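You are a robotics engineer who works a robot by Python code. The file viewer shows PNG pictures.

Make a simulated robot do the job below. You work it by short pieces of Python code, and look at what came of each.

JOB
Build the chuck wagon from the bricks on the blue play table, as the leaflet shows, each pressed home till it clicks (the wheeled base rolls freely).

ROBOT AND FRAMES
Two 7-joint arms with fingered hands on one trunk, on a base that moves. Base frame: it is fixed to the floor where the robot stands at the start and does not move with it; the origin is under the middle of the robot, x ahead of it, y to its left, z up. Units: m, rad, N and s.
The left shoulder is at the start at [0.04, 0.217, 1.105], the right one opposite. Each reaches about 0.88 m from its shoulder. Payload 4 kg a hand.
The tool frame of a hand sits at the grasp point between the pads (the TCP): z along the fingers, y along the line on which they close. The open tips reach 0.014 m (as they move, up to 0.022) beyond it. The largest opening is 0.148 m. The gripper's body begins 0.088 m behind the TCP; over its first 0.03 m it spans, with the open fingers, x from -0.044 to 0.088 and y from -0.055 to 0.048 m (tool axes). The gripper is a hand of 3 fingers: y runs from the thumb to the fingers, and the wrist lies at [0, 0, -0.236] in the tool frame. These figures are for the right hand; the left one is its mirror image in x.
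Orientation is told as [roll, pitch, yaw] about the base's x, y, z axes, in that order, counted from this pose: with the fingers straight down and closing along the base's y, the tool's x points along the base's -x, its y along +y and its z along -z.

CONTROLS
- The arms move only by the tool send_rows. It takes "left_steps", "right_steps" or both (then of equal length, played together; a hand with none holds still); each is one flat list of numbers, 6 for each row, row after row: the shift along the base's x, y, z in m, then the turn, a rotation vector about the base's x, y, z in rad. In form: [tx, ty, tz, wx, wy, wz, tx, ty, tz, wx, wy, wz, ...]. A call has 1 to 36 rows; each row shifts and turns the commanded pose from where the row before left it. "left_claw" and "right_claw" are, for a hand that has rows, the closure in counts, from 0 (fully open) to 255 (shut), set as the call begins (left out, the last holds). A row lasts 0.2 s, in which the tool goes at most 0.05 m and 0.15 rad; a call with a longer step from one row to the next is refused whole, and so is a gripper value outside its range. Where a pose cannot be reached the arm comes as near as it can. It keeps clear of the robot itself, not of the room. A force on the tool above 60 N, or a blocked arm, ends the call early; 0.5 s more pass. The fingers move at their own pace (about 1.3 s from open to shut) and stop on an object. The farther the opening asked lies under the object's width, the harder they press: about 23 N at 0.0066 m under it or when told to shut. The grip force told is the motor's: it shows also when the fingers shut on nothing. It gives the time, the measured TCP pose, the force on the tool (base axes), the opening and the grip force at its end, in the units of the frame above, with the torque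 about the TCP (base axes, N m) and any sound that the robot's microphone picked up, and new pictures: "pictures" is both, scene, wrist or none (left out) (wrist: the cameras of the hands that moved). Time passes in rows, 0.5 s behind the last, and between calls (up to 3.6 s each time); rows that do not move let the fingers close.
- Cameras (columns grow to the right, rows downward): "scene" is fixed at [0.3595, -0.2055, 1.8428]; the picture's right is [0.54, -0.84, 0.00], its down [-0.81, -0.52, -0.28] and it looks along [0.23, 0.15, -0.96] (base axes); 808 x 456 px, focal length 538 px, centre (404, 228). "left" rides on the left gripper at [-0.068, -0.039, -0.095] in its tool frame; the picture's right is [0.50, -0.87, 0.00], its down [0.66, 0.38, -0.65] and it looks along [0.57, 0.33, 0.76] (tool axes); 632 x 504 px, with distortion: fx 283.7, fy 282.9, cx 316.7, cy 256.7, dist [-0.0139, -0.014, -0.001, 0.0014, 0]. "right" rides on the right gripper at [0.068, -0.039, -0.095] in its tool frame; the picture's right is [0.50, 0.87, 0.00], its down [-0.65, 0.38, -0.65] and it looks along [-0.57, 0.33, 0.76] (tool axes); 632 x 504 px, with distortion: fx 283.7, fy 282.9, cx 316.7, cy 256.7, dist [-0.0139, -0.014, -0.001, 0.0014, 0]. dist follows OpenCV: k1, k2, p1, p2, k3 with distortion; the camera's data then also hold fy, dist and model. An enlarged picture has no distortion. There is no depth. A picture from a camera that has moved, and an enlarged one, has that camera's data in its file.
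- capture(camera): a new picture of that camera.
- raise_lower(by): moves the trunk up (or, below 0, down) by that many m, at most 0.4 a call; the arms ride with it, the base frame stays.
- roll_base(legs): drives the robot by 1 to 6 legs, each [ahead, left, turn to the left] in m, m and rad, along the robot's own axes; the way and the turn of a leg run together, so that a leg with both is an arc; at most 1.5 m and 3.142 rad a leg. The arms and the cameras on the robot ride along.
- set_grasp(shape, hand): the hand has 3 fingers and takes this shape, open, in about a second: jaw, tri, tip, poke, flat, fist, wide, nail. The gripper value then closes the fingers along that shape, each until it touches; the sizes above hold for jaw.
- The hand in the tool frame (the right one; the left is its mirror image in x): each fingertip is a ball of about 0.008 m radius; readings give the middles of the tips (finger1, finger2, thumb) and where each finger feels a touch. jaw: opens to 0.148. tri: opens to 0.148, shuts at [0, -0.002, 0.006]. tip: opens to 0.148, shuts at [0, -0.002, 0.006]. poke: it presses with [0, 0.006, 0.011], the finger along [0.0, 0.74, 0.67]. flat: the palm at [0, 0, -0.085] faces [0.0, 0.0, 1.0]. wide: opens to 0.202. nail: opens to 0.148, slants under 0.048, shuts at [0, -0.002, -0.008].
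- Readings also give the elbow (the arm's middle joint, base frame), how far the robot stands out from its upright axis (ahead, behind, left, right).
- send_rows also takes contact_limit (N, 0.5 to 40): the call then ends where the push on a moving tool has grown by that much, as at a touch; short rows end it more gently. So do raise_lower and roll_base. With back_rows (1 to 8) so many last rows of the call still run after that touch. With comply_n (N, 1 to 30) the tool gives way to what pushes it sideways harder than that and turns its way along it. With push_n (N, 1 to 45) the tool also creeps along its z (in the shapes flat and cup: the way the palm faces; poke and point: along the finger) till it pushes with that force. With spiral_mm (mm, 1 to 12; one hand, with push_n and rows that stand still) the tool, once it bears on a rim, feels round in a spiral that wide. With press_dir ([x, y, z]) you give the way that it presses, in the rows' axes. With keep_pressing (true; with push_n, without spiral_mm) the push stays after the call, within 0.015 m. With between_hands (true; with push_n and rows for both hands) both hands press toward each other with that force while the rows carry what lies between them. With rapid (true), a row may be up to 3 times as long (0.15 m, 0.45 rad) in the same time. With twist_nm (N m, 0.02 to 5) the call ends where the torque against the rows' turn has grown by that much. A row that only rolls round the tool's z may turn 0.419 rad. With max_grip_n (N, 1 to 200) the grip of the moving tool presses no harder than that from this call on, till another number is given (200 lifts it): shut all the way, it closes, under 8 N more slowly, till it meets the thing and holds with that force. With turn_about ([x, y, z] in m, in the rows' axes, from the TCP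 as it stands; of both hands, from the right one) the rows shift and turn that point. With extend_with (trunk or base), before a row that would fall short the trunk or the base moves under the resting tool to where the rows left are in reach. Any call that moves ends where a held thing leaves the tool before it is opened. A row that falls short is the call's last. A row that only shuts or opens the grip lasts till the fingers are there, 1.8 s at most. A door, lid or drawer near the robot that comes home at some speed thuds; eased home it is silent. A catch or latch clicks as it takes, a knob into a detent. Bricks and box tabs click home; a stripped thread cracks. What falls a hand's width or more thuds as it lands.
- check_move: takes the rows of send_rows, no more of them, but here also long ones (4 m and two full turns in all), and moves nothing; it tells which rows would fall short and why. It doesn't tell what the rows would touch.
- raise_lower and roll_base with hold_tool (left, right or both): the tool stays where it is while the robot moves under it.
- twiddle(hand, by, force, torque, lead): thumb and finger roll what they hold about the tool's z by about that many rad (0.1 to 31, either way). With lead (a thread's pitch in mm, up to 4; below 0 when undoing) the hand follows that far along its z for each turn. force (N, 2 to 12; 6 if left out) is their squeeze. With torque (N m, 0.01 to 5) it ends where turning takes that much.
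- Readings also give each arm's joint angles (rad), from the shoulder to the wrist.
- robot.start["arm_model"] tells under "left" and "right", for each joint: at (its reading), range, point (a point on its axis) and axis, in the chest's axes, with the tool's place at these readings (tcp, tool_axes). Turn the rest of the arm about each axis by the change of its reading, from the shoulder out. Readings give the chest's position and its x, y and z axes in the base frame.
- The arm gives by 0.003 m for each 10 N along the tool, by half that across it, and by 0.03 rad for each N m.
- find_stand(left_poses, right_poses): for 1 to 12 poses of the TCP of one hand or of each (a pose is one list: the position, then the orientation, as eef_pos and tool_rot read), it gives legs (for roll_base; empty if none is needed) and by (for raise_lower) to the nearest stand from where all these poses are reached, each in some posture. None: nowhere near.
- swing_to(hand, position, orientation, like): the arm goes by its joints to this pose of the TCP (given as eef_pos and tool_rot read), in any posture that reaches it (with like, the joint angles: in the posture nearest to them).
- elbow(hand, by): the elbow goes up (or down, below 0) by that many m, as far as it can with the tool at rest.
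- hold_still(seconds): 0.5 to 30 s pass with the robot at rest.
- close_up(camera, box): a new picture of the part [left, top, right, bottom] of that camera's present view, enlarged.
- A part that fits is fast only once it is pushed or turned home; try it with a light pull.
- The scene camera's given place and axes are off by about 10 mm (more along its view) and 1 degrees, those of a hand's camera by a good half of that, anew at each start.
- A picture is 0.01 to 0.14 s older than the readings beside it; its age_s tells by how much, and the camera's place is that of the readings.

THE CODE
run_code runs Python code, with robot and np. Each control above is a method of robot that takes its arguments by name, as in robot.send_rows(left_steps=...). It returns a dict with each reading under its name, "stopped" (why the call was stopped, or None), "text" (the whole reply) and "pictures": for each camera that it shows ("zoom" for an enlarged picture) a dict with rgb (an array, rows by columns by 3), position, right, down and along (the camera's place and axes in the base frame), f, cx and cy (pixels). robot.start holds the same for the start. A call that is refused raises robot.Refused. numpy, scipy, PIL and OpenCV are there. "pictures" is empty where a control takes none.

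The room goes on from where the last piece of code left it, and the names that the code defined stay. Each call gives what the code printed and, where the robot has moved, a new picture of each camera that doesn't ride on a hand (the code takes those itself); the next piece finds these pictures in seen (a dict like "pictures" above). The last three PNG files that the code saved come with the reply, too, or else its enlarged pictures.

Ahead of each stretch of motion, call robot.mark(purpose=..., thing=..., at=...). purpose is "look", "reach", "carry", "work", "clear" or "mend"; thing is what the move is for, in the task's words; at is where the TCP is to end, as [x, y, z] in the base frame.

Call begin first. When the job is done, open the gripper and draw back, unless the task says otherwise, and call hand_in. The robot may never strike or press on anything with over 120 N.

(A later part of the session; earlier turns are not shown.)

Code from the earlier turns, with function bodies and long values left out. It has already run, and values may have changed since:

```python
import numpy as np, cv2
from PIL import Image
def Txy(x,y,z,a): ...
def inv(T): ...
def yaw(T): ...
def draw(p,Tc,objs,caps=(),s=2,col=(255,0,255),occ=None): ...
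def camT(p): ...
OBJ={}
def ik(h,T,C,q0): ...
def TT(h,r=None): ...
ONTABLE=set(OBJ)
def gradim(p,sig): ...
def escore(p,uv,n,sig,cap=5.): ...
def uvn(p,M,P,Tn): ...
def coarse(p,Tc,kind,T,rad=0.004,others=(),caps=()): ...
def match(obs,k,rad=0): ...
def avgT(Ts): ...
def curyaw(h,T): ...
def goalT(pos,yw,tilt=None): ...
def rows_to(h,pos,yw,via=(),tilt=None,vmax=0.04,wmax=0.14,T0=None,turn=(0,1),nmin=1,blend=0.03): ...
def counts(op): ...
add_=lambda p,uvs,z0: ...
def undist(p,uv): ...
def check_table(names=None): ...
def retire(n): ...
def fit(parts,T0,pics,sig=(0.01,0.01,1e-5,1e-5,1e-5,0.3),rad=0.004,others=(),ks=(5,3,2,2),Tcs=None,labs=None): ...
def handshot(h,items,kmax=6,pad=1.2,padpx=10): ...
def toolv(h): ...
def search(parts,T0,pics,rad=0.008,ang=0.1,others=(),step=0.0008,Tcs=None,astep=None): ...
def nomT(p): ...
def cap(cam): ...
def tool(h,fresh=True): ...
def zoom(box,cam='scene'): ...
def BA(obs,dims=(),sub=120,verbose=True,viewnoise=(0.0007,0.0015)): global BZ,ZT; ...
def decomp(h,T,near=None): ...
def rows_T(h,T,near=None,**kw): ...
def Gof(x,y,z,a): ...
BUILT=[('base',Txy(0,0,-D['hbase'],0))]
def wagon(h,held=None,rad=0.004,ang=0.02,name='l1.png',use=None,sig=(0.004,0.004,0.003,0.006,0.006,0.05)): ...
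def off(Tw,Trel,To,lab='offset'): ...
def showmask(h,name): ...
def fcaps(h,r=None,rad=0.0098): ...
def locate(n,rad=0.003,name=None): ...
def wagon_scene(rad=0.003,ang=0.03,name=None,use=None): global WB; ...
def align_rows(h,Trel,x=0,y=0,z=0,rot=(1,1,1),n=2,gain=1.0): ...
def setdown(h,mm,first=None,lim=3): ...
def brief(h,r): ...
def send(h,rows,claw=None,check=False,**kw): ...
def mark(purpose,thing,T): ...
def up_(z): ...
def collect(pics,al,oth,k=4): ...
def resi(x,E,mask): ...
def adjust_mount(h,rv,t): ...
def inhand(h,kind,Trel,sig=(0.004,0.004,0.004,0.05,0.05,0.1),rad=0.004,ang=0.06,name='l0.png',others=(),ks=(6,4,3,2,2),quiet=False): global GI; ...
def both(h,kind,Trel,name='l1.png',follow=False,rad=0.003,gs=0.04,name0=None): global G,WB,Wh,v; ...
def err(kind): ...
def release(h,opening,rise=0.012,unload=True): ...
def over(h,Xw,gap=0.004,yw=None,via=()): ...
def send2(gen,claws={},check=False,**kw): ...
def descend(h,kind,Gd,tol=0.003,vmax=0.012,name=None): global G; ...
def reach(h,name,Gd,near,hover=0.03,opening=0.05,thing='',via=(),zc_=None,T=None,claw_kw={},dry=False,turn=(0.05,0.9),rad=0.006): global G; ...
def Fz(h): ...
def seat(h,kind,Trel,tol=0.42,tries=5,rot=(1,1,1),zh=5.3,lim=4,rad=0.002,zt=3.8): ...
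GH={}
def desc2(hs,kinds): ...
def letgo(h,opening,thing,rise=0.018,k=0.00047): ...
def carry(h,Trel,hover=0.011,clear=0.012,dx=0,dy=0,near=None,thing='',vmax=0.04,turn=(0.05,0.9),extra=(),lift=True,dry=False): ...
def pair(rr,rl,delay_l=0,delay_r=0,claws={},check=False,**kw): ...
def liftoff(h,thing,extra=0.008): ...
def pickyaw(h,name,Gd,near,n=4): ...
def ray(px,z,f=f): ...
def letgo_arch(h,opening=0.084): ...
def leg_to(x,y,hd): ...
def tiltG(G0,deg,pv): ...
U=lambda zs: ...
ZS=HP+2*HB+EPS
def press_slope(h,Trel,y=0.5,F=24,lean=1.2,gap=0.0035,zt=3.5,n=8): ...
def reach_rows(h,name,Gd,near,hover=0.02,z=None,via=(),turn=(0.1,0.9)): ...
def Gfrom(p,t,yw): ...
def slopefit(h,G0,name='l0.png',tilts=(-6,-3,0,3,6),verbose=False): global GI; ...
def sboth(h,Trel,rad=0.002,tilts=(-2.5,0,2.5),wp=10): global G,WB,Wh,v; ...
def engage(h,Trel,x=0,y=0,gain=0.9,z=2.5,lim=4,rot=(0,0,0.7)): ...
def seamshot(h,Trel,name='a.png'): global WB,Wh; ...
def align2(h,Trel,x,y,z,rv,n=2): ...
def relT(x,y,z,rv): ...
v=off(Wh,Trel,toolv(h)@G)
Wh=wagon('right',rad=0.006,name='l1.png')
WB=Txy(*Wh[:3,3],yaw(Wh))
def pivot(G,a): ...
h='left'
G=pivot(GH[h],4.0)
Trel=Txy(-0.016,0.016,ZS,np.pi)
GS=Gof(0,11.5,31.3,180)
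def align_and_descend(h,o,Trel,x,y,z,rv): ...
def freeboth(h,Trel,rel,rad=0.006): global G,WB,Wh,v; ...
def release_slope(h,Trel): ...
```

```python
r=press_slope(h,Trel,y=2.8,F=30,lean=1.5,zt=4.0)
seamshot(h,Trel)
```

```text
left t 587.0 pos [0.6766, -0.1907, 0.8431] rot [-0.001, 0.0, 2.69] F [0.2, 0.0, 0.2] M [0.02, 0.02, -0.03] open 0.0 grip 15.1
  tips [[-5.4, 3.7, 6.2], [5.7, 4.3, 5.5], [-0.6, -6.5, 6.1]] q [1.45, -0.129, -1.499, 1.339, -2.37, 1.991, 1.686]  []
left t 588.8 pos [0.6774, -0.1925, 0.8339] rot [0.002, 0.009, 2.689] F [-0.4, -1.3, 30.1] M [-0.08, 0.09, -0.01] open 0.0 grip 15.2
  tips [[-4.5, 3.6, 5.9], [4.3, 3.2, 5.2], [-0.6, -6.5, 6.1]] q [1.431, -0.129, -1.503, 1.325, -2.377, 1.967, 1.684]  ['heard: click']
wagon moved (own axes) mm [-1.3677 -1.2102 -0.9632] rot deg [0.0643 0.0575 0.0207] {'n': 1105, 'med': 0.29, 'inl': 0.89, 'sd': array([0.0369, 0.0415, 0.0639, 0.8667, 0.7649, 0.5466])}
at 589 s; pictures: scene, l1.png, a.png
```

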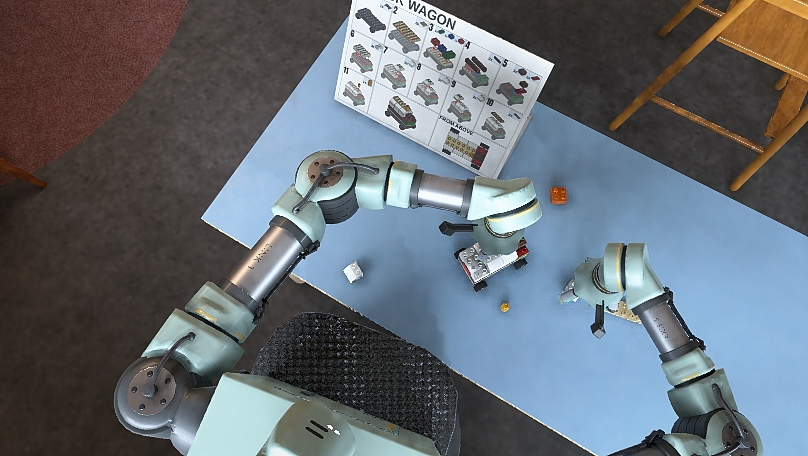

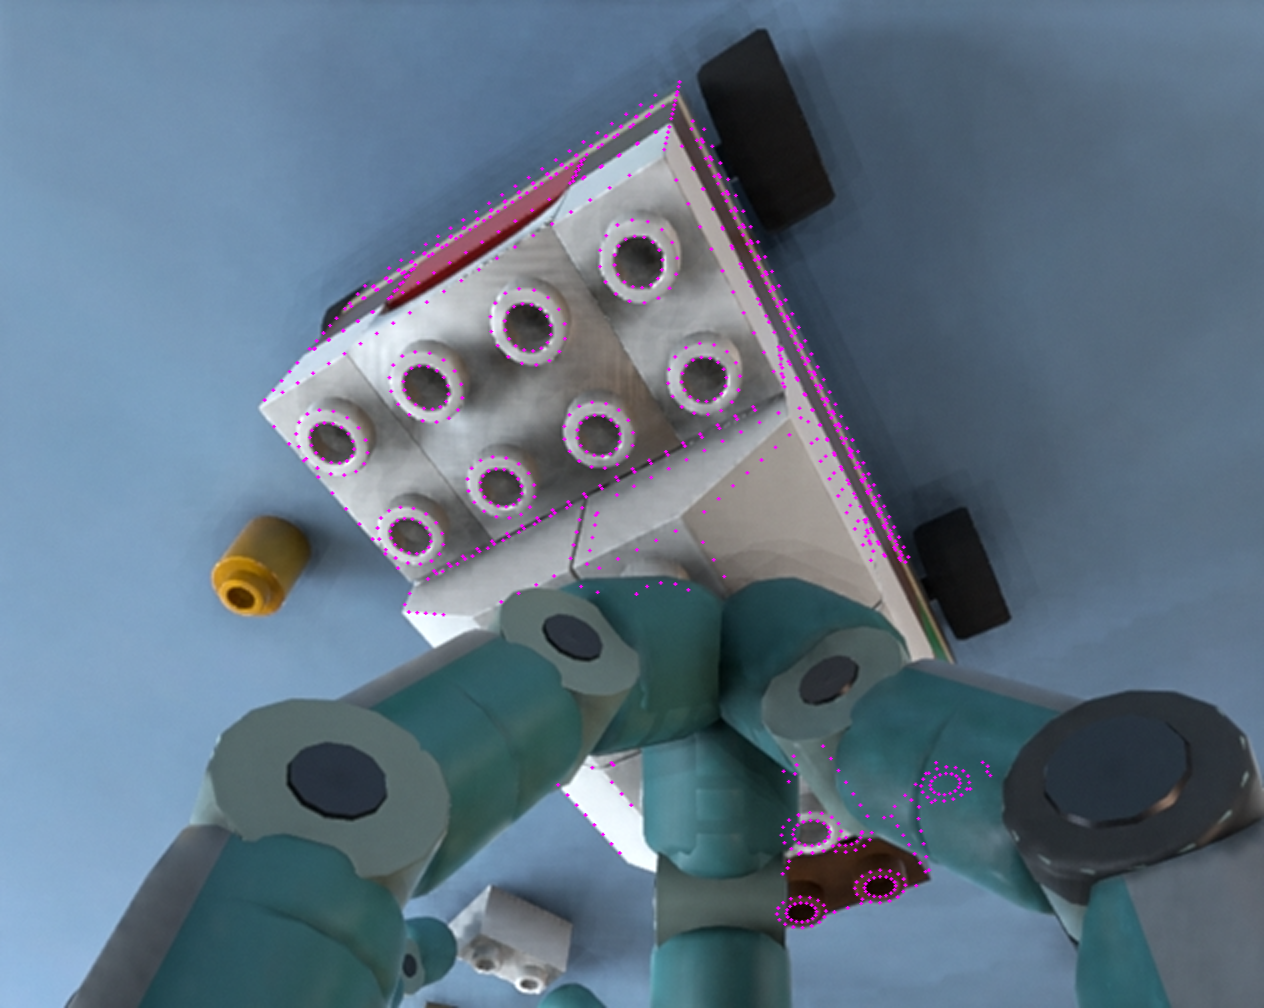

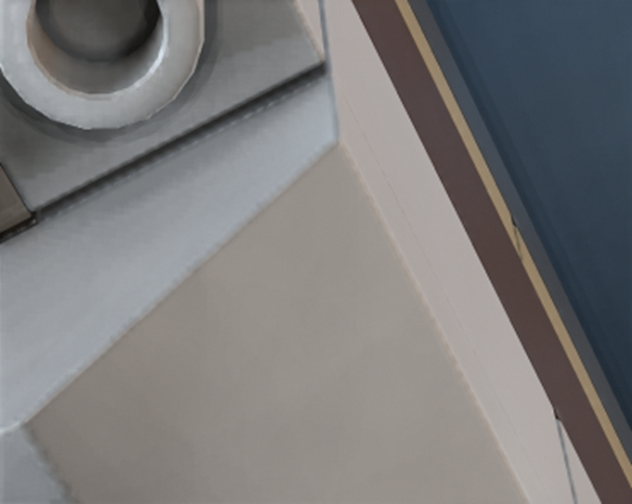

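```python
BUILT.append(('slope',Trel));ONTABLE.discard('s2')
d=0.00047*Fz('left')*1000
mark('clear','white slope',toolv('left')[:3,3]+up_(0.01))
r=pair(np.zeros((4,6)),U([d*0.55,d*0.45+1,10]),claws={'right':counts(0.016)},max_grip_n=5)
Wh=wagon('left',rad=0.006,name='l1.png');WB=Txy(*Wh[:3,3],yaw(Wh))
GH['right']=slopefit('right',GH['right']@Txy(0,-0.004,0,0),wp=2)
print(np.degrees(yaw(OBJ['s3']['T'])),OBJ['s3']['T'][:3,3],np.degrees(yaw(WB)))
for near in (245,-115):
    try:
        rl,Tgl=reach_rows('left','s3',GS,near,turn=(0.0,1.0))
        print(near,robot.check_move(left_steps=[float(x) for x in rl.ravel()])['text'][:500])
    except Exception as e: print(near,e)
```

```text
rows 4 3 least distance 0.23
right t 590.2 pos [0.7199, -0.3989, 0.7529] rot [0.0, -0.001, -0.109] F [-0.7, 0.1, 0.4] M [0.0, 0.01, 0.0] open 0.0234 grip 4.7
  tips [[18.4, 8.5, 6.1], [-18.7, 8.0, 5.6], [0.1, -14.5, 3.4]] q [1.077, 1.031, -1.274, 1.822, -2.419, 1.815, 2.107]  ['right_touch: [[0.0159, 0.009, 0.0143], [-0.0162, 0.0114, 0.0138], -]']
left t 590.2 pos [0.6778, -0.1907, 0.8461] rot [-0.002, -0.003, 2.691] F [-0.2, 0.2, 0.6] M [0.02, 0.01, -0.01] open 0.0 grip 5.1
  tips [[-5.5, 4.0, 7.0], [6.8, 5.3, 6.3], [0.1, -5.3, 7.6]] q [1.459, -0.127, -1.501, 1.337, -2.36, 1.99, 1.684]  []
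wagon moved (own axes) mm [-0.9398 -0.1655  0.9443] rot deg [0.0319 0.1975 0.0068] {'n': 1166, 'med': 0.29, 'inl': 0.88, 'sd': array([0.0364, 0.0411, 0.0758, 0.8516, 0.7508, 0.5616])}
in hand: pos mm [-0.1  6.8 31.6] tilt deg [0.22 0.04] yaw 179.4 136 0.27 0.82
-115.11943084430027 [0.4996 0.0177 0.7188] -27.967405267213604
left goal [0.4892 0.0226 0.7701] 244.88056915569973 14
245 left hand would fall short: row 13, 14 (row 13: joint 5, 7 at its end (1 is at the shoulder); short by 0.014 m and 0.07 rad; another posture of the arm reaches the last pose; with extend_with the robot looks for a place from which the rows are in reach)
left fingertips at the last pose, as now bent (base frame): [[0.491, 0.016, 0.763], [0.496, 0.028, 0.764], [0.483, 0.026, 0.764]]
-115 too long
at 596 s; pictures: scene, l1.png, l0.png
```

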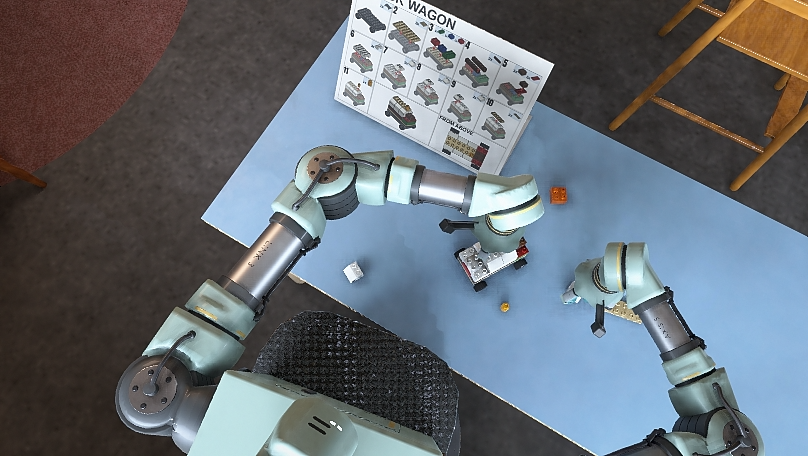

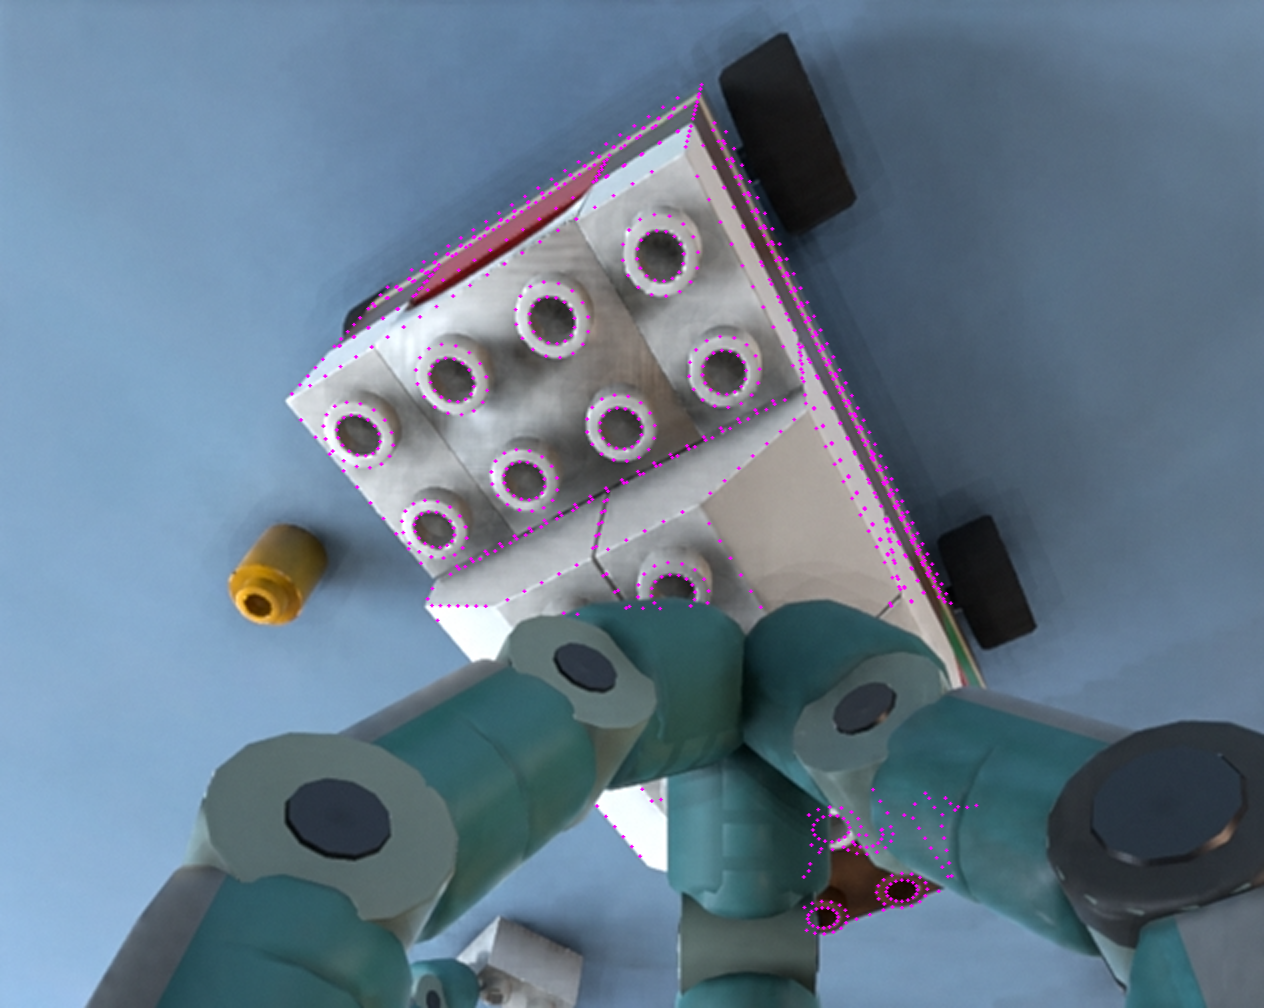

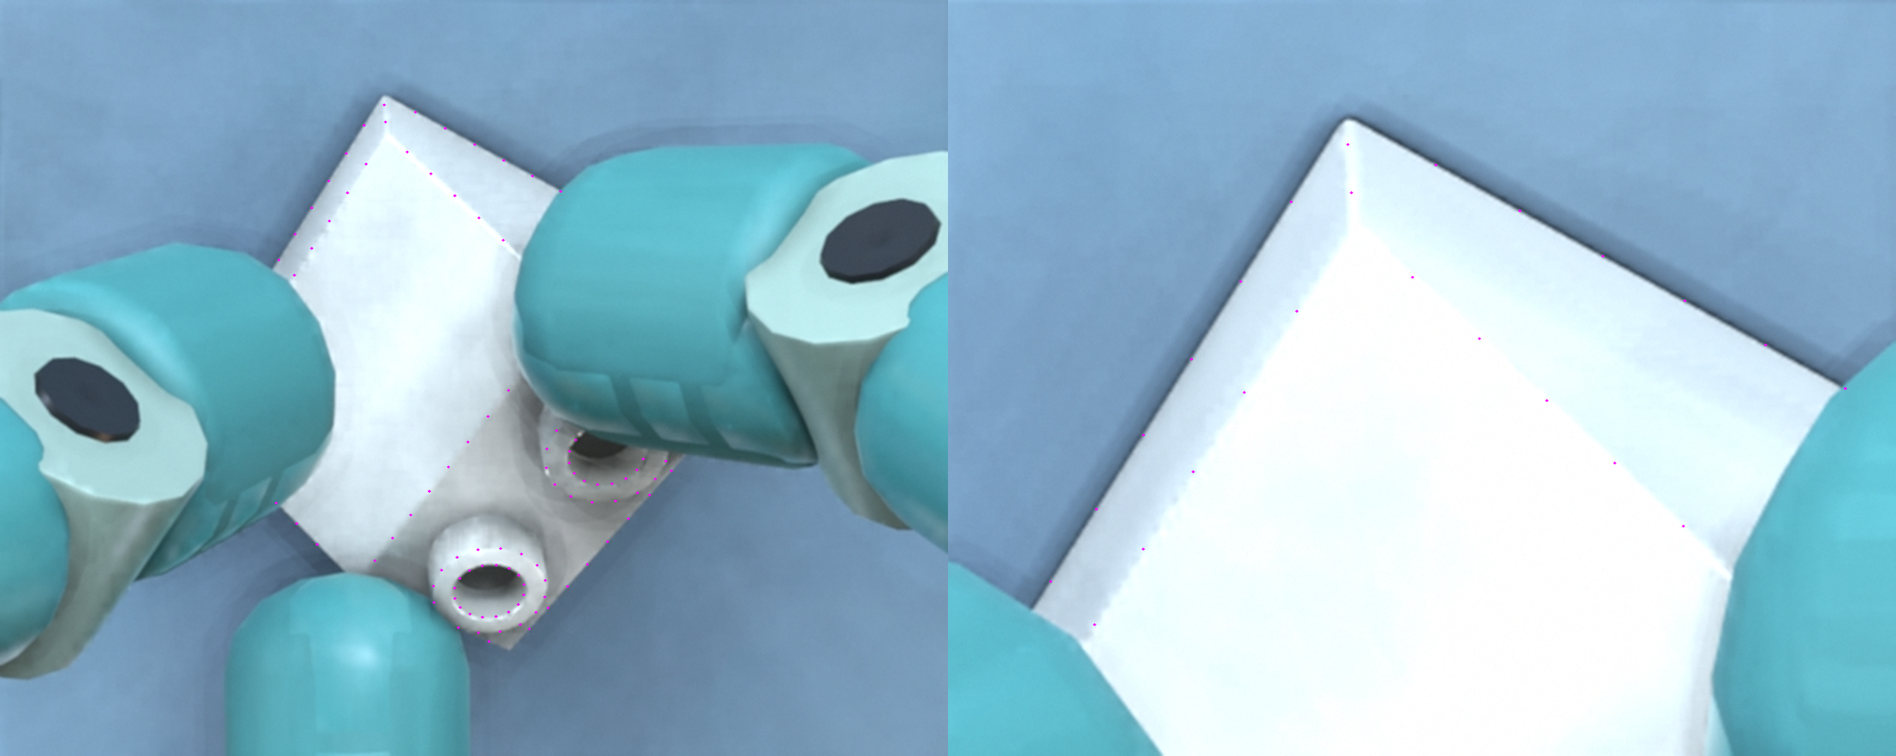

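```python
T0=toolv('left');Tgl=OBJ['s3']['T']@inv(GS);Th=Tgl.copy();Th[2,3]+=0.02
pos,yl,tl=decomp('left',Th,np.radians(-115));y0=curyaw('left',T0);n=34
u=Th[:3,3]-T0[:3,3];u[2]=0;u/=np.linalg.norm(u);z=T0[2,3]+0.012
tr=rows_to('left',pos,y0,via=[np.r_[T0[:2,3]+0.02*u[:2],z],np.r_[T0[:2,3]+0.12*u[:2],z],np.r_[pos[:2]-0.02*u[:2],pos[2]+0.03]],nmin=20)
P=np.vstack([[0,0,0],np.cumsum(tr[:,:3],0)]);s=np.linspace(0,1,n+1);s=1-(1-s)**1.6
P=np.array([np.interp(s*len(tr),np.arange(len(tr)+1),P[:,k]) for k in range(3)]).T
w=np.ones(n);w[0]=w[-1]=0.5;w=w/w.sum()*(yl-y0)
rl=np.c_[np.diff(P,axis=0),np.zeros((n,2)),w];print(np.abs(w).max(),np.degrees(y0),np.degrees(yl))
h='right';G=pivot(GH[h],6.0);Trel=Txy(-0.048,0.016,ZS,np.pi)
rr=carry(h,Trel@relT(0,0,0,[0,4,0]),hover=0.013,dx=-0.004,near=np.radians(152),dry=True,turn=(0.03,0.97))
dr=n-len(rr)
pair(rr,rl,delay_r=dr,check=True)
```

```text
0.14240598666730364 154.13621559898115 -115.11943084430027
goal (array([ 0.6443, -0.1642,  0.8423]), np.float64(2.642677713017224), array([ 0.0573, -0.1139,  0.0038])) 26
rows 34 34 least distance 0.241
at 599 s; pictures: scene
```

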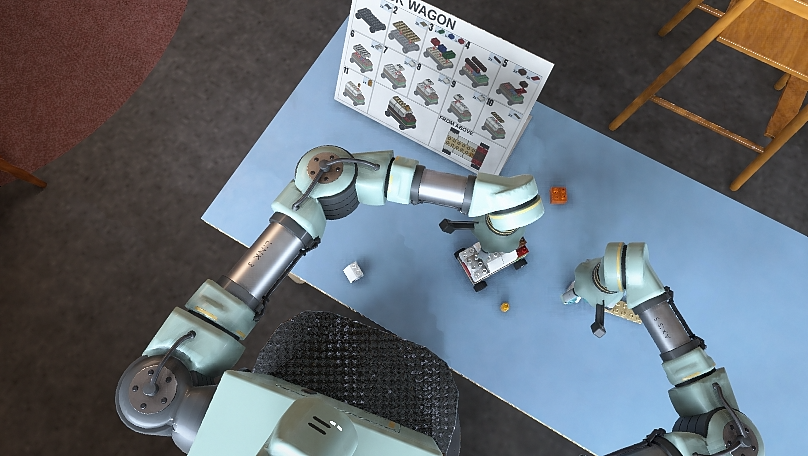

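```python
mark('carry','white slope',WB@Trel@inv(G))
r=pair(rr,rl,delay_r=dr,claws={'left':counts(0.040)})
sboth(h,Trel,rad=0.005,tilts=(-6,-3,0,3))
GH['left']=inhand('left','slope',inv(toolv('left'))@OBJ['s3']['T'],rad=0.006,ang=0.08,name='a.png')
```

```text
rows 34 34 least distance 0.241
right t 606.9 pos [0.6439, -0.1632, 0.8402] rot [-0.1, 0.068, 2.641] F [0.0, -1.0, 0.6] M [0.01, 0.02, 0.01] open 0.0229 grip 5.1
  tips [[18.7, 7.9, 5.5], [-18.7, 8.0, 5.6], [0.1, -14.5, 3.4]] q [1.553, 0.552, -1.653, 2.094, -2.302, 1.773, 0.166]  ['right_touch: [[0.0162, 0.0095, 0.0152], [-0.0167, 0.0115, 0.0154], -]']
left t 606.9 pos [0.4887, 0.0238, 0.7704] rot [-0.005, 0.0, -2.013] F [0.2, 0.4, 0.2] M [0.0, -0.01, 0.01] open 0.0382 grip 0.0
  tips [[-23.6, 13.6, 5.3], [23.6, 13.8, 6.0], [-0.3, -28.2, 6.1]] q [1.815, 0.4, -2.288, 2.334, -2.162, 1.14, -2.19]  []
in hand: pos mm [-0.   7.8 31.8] tilt deg [-0.03 -4.24] yaw 179.17 134 0.3 0.81
wagon moved (own axes) mm [-1.2208  0.5306 -0.2918] rot deg [ 0.0911  0.5637 -0.0848] {'n': 1334, 'med': 0.37, 'inl': 0.92, 'sd': array([0.0426, 0.0418, 0.0704, 0.7285, 0.8435, 0.4815])}
offset mm [ 4.36  0.11 10.92] deg [-1.32  4.6   0.29]
in hand: pos mm [ 0.8 12.8 50. ] tilt deg [-0.08 -0.32] yaw 179.76 133 0.24 0.88
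at 612 s; pictures: scene, l0.png, l1.png, a.png
```

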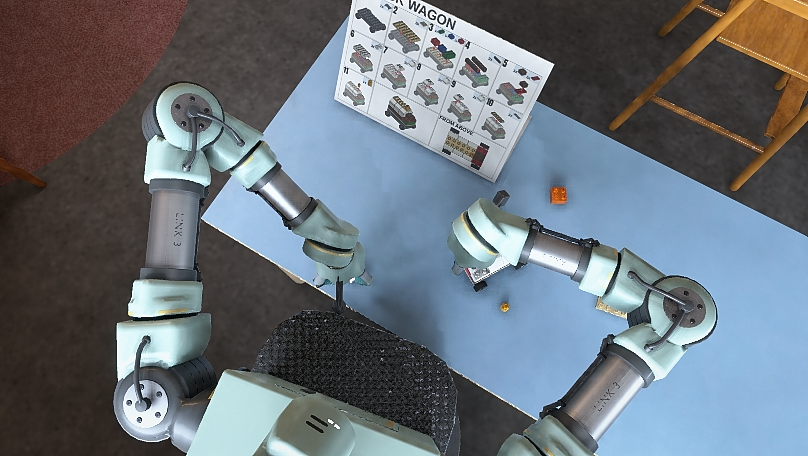

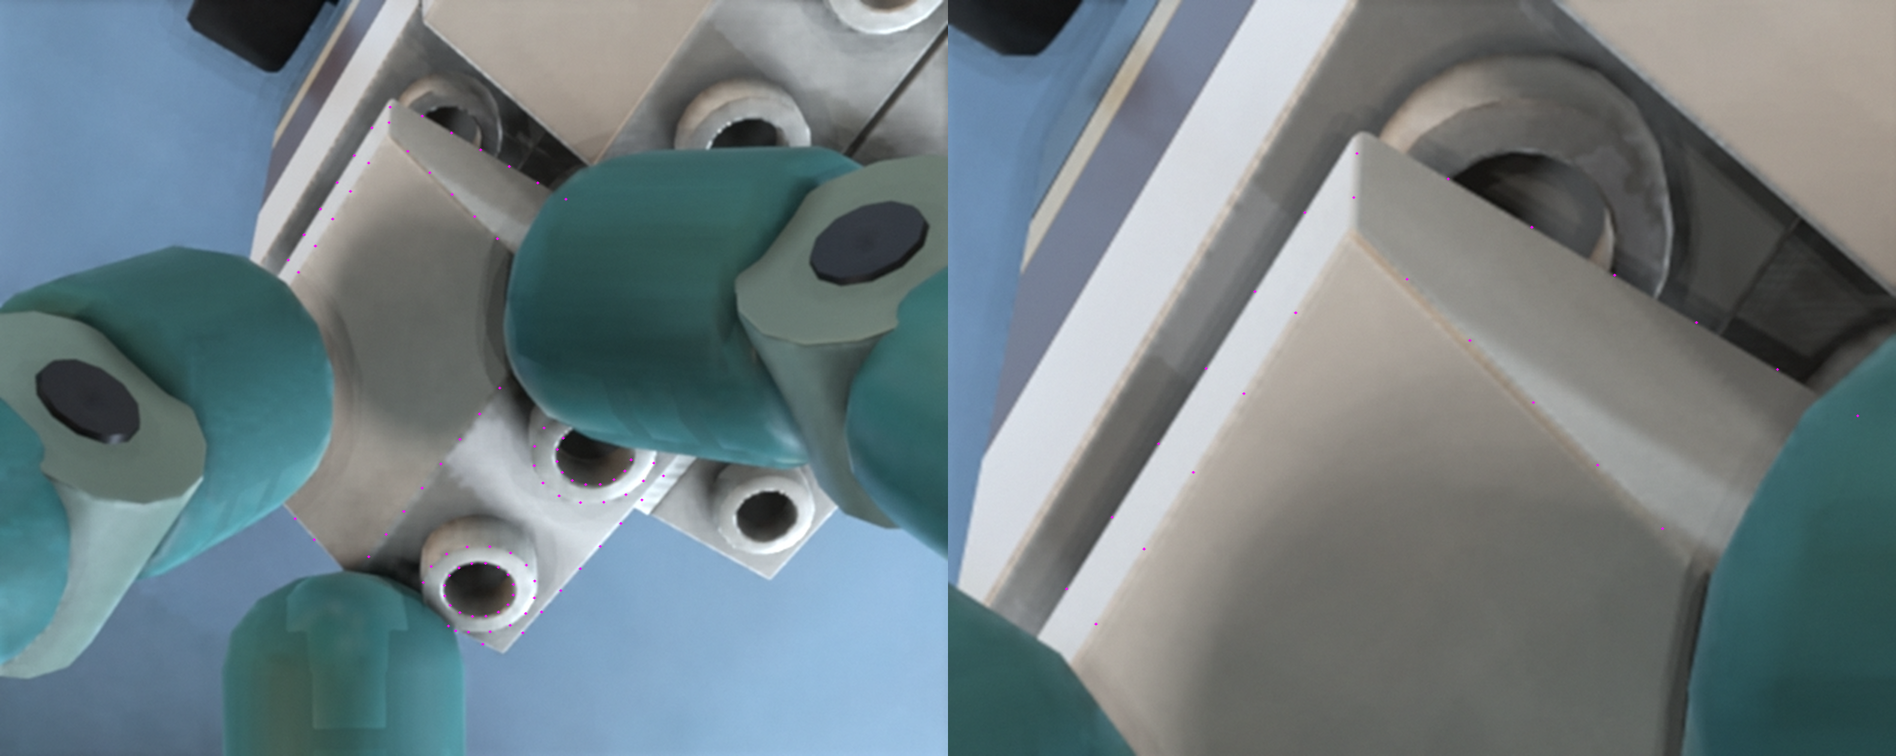

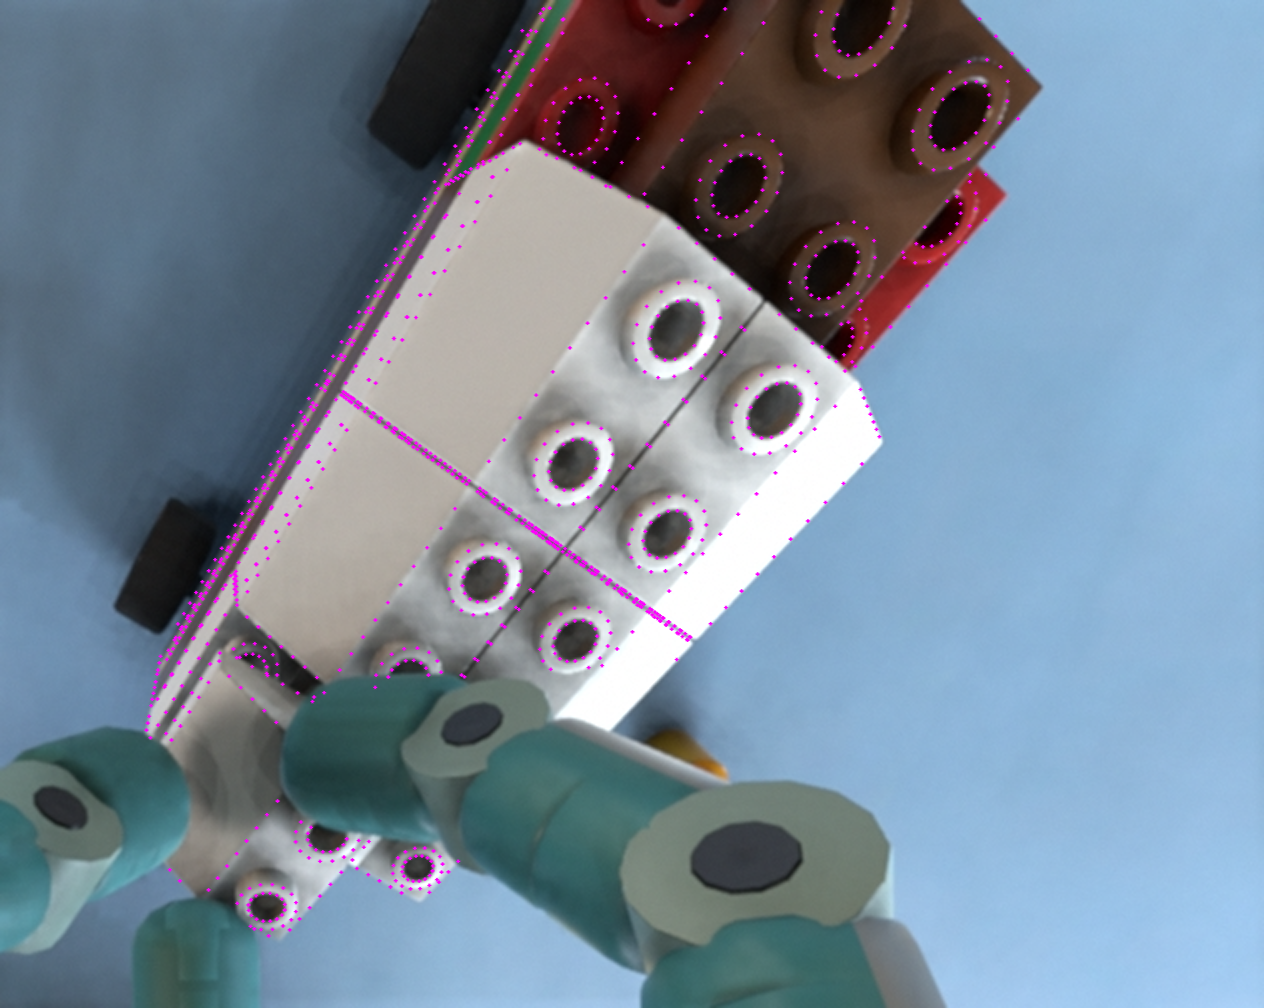

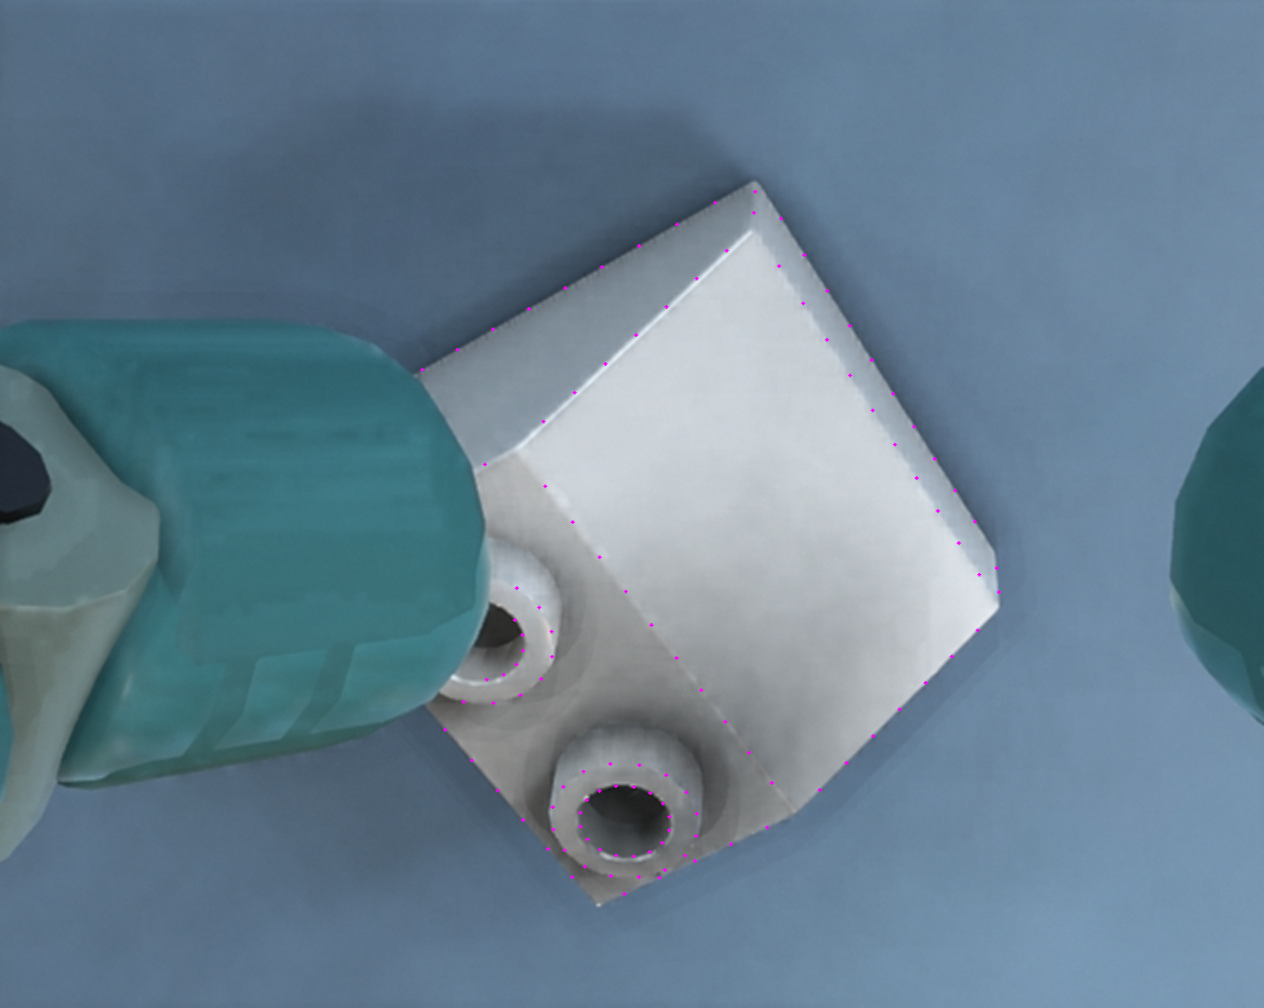

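```python
align_and_descend('right','left',Trel,0.3,0,5.9,[0.3,4.2,0])
```

```text
rows 3 3 least distance 0.256
right t 615.7 pos [0.6485, -0.1654, 0.8343] rot [-0.08, 0.07, 2.645] F [0.0, -0.3, -0.2] M [-0.01, 0.0, 0.02] open 0.0229 grip 4.9
  tips [[18.7, 7.9, 5.5], [-18.7, 8.0, 5.6], [0.1, -14.5, 3.4]] q [1.541, 0.548, -1.669, 2.063, -2.302, 1.766, 0.143]  ['right_touch: [[0.0159, 0.01, 0.0151], [-0.0163, 0.0111, 0.0152], -]']
left t 615.7 pos [0.4903, 0.0224, 0.7513] rot [0.004, 0.0, -2.014] F [0.6, -0.5, -0.5] M [0.0, -0.02, 0.02] open 0.0382 grip 0.0
  tips [[-23.6, 13.6, 5.3], [23.6, 13.8, 6.0], [-0.3, -28.2, 6.1]] q [1.726, 0.414, -2.269, 2.306, -2.255, 1.187, -2.196]  []
in hand: pos mm [-0.  11.3 31.6] tilt deg [0.03 0.29] yaw 179.78 160 0.32 0.94
in hand: pos mm [ 0.5  7.8 31.6] tilt deg [-1.12 -4.5 ] yaw 178.82 127 0.39 0.78
wagon moved (own axes) mm [ 0.5719  0.0181 -0.5716] rot deg [0.1022 0.4132 0.0177] {'n': 1208, 'med': 0.38, 'inl': 0.91, 'sd': array([0.0465, 0.0448, 0.0763, 0.7636, 0.9308, 0.5494])}
offset mm [-0.69 -0.02  6.24] deg [0.08 5.58 0.61]
at 619 s; pictures: scene, a.png, l0.png, l1.png
```

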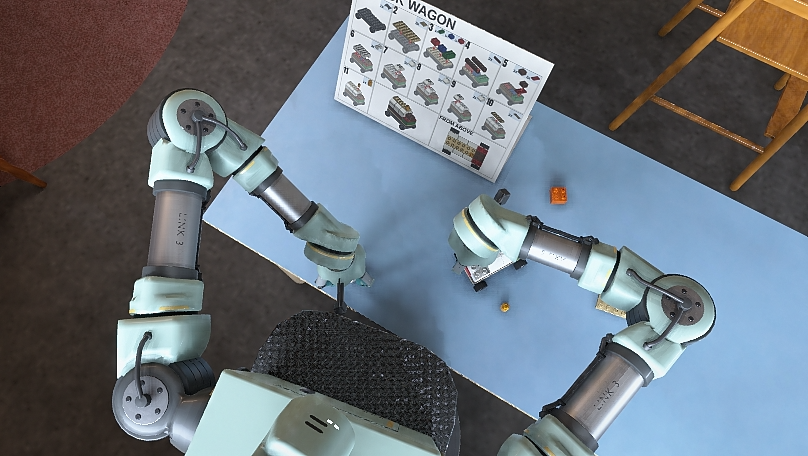

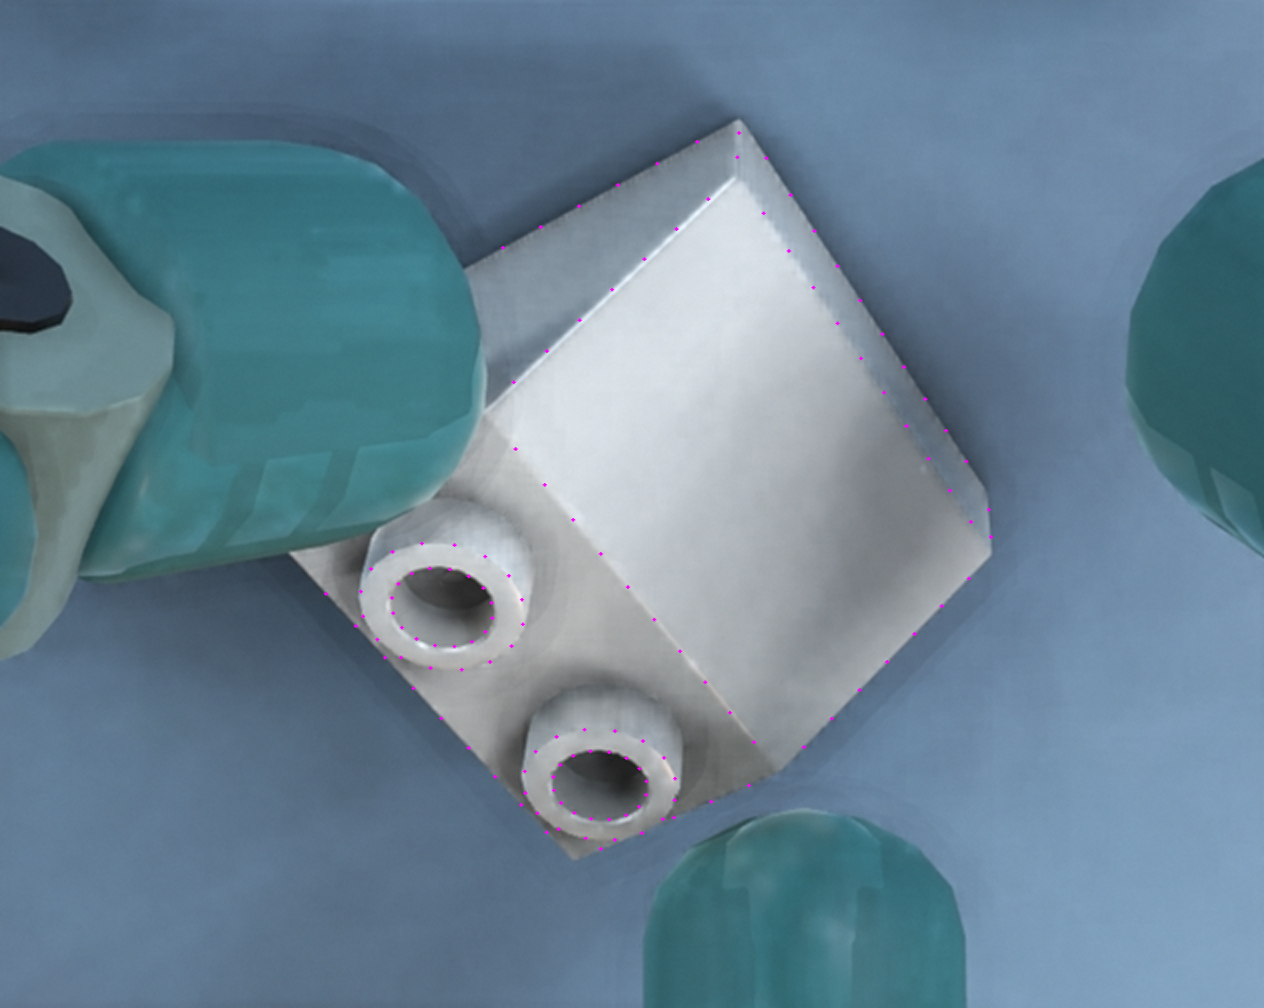

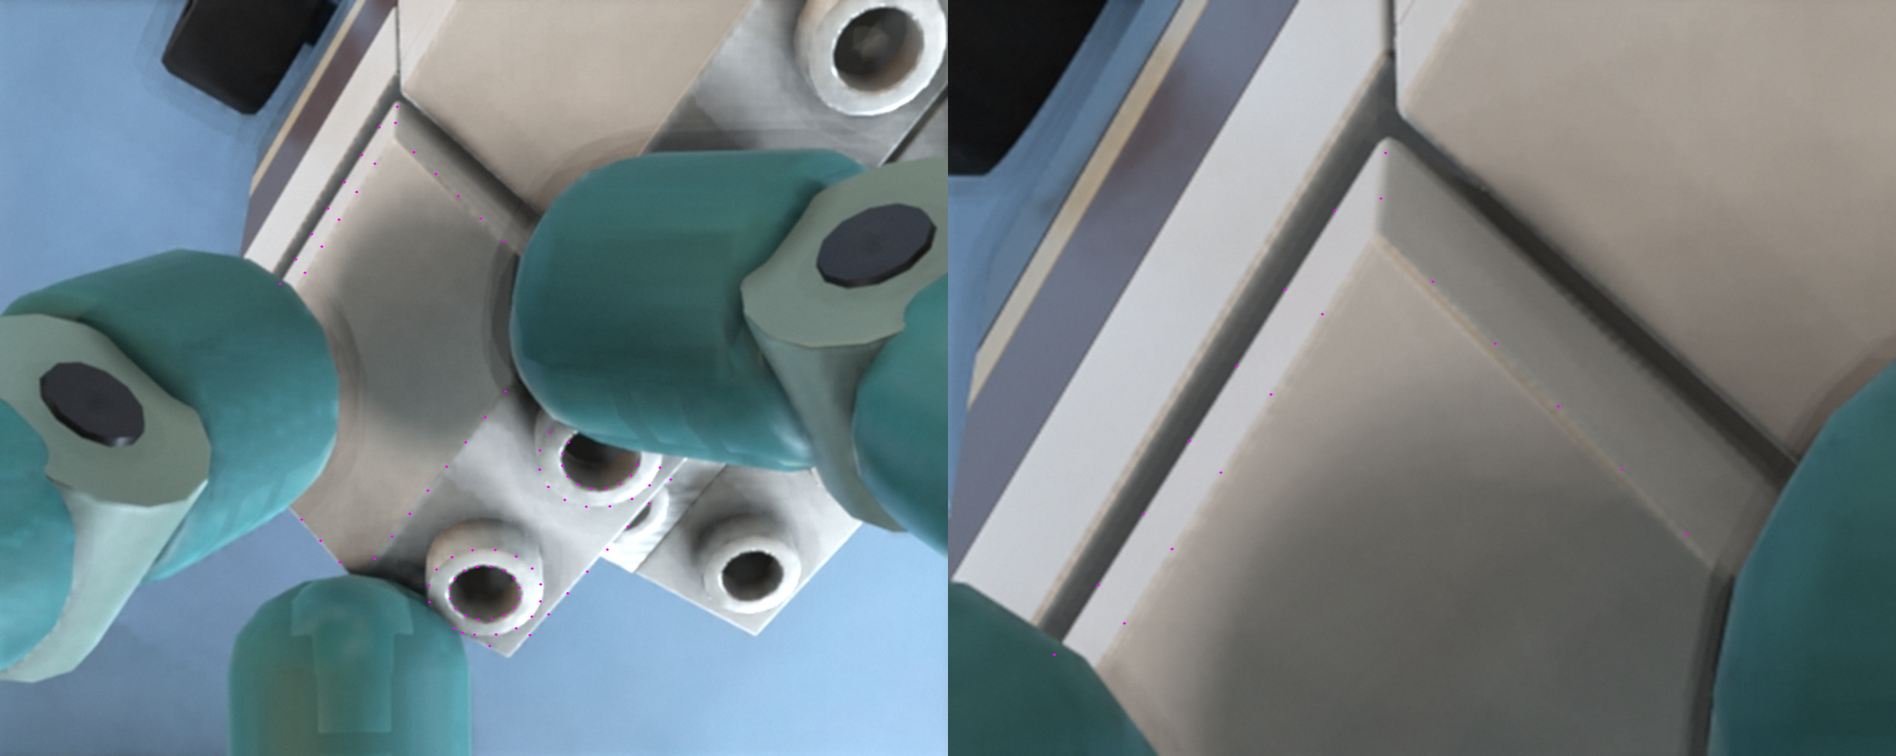

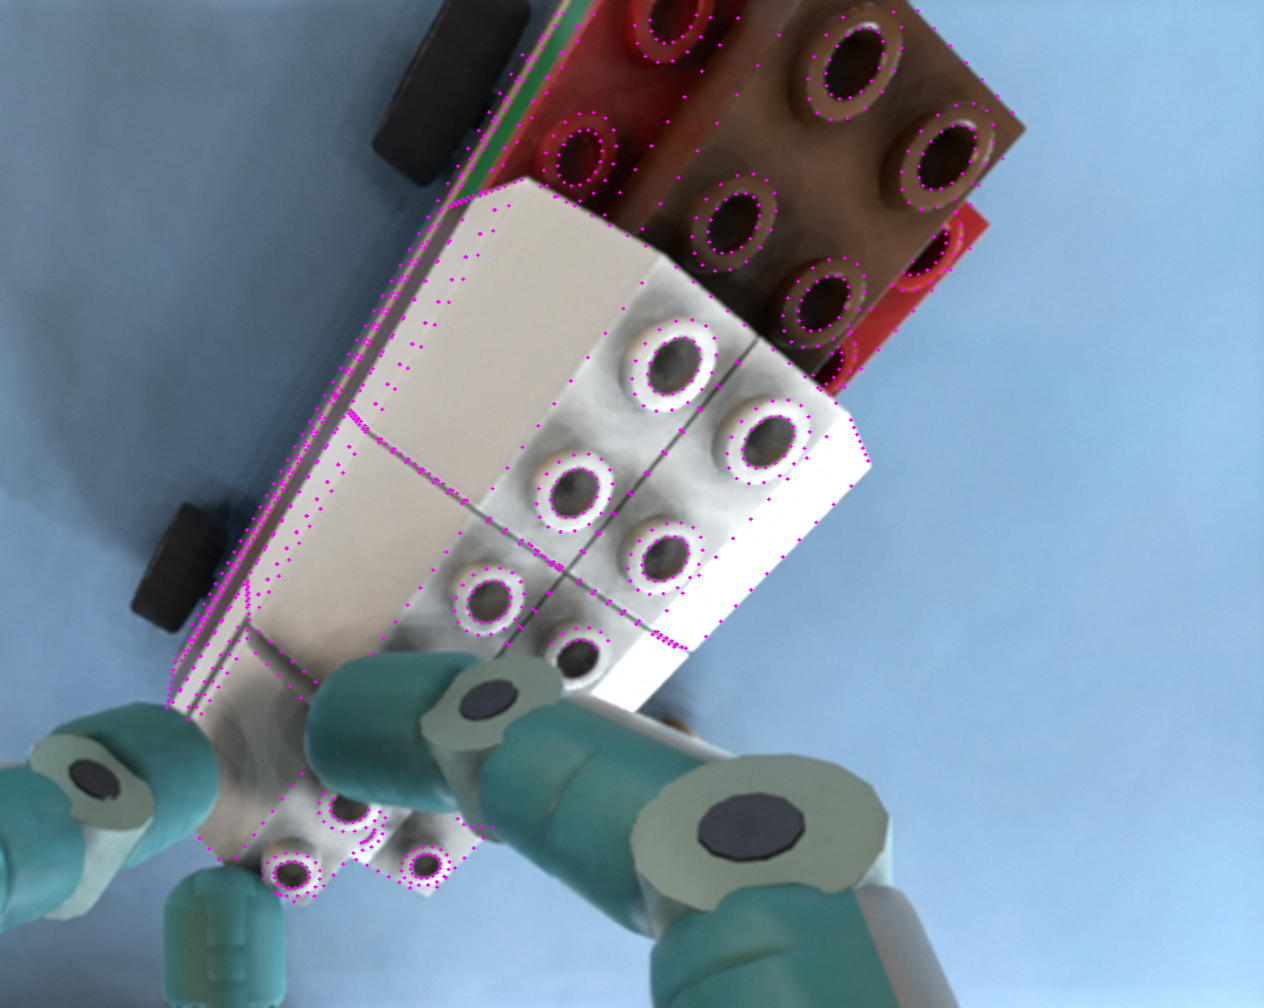

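```python
Ga=Gfrom((0.0,7.8,31.8),(-0.03,-4.24),179.17);Tt=toolv(h);oth=[(k,WB@T) for k,T in BUILT[-8:]]
p=handshot(h,[('slope',Tt@Ga)],pad=1.25,padpx=14)
Image.fromarray(draw(p,camT(p),[('slope',Tt@Ga)],p['caps'],occ=oth)).save('a.png')
Gb_=inhand(h,'slope',Ga,name=None,rad=0,sig=(0.0005,0.0005,0.0003,0.01,0.01,0.01),ks=(3,2,2),others=oth)
near_=[b for b in BUILT if (b[0]=='arch' and b[1][0,3]<0) or (b[0]=='slope' and b[1][0,3]<0)]
Wl=wagon(h,('slope',Ga),rad=0,name='b.png',use=near_,sig=(0.004,0.004,0.003,0.004,0.004,0.02))
for W_ in (Wh,Wl):
    for G_ in (G,Ga,Gb_): off(W_,Trel,Tt@G_)
```

```text
in hand: pos mm [ 0.   7.8 31.8] tilt deg [-0.21 -4.22] yaw 179.09 107 0.35 0.72
wagon moved (own axes) mm [0.2685 0.1251 0.3039] rot deg [0.1069 0.2277 0.1602] {'n': 244, 'med': 0.38, 'inl': 0.91, 'sd': array([0.1299, 0.0991, 0.1756, 1.9607, 1.5307, 0.9794])}
offset mm [-0.69 -0.02  6.24] deg [0.08 5.58 0.61]
offset mm [-0.21 -0.01  6.01] deg [-0.22  4.49  0.35]
offset mm [-0.23 -0.02  5.97] deg [-0.23  4.66  0.42]
offset mm [-0.63 -0.03  6.08] deg [0.09 5.39 0.45]
offset mm [-0.15 -0.02  5.86] deg [-0.21  4.3   0.19]
offset mm [-0.17 -0.03  5.82] deg [-0.22  4.48  0.26]
at 623 s; pictures: a.png, b.png
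```

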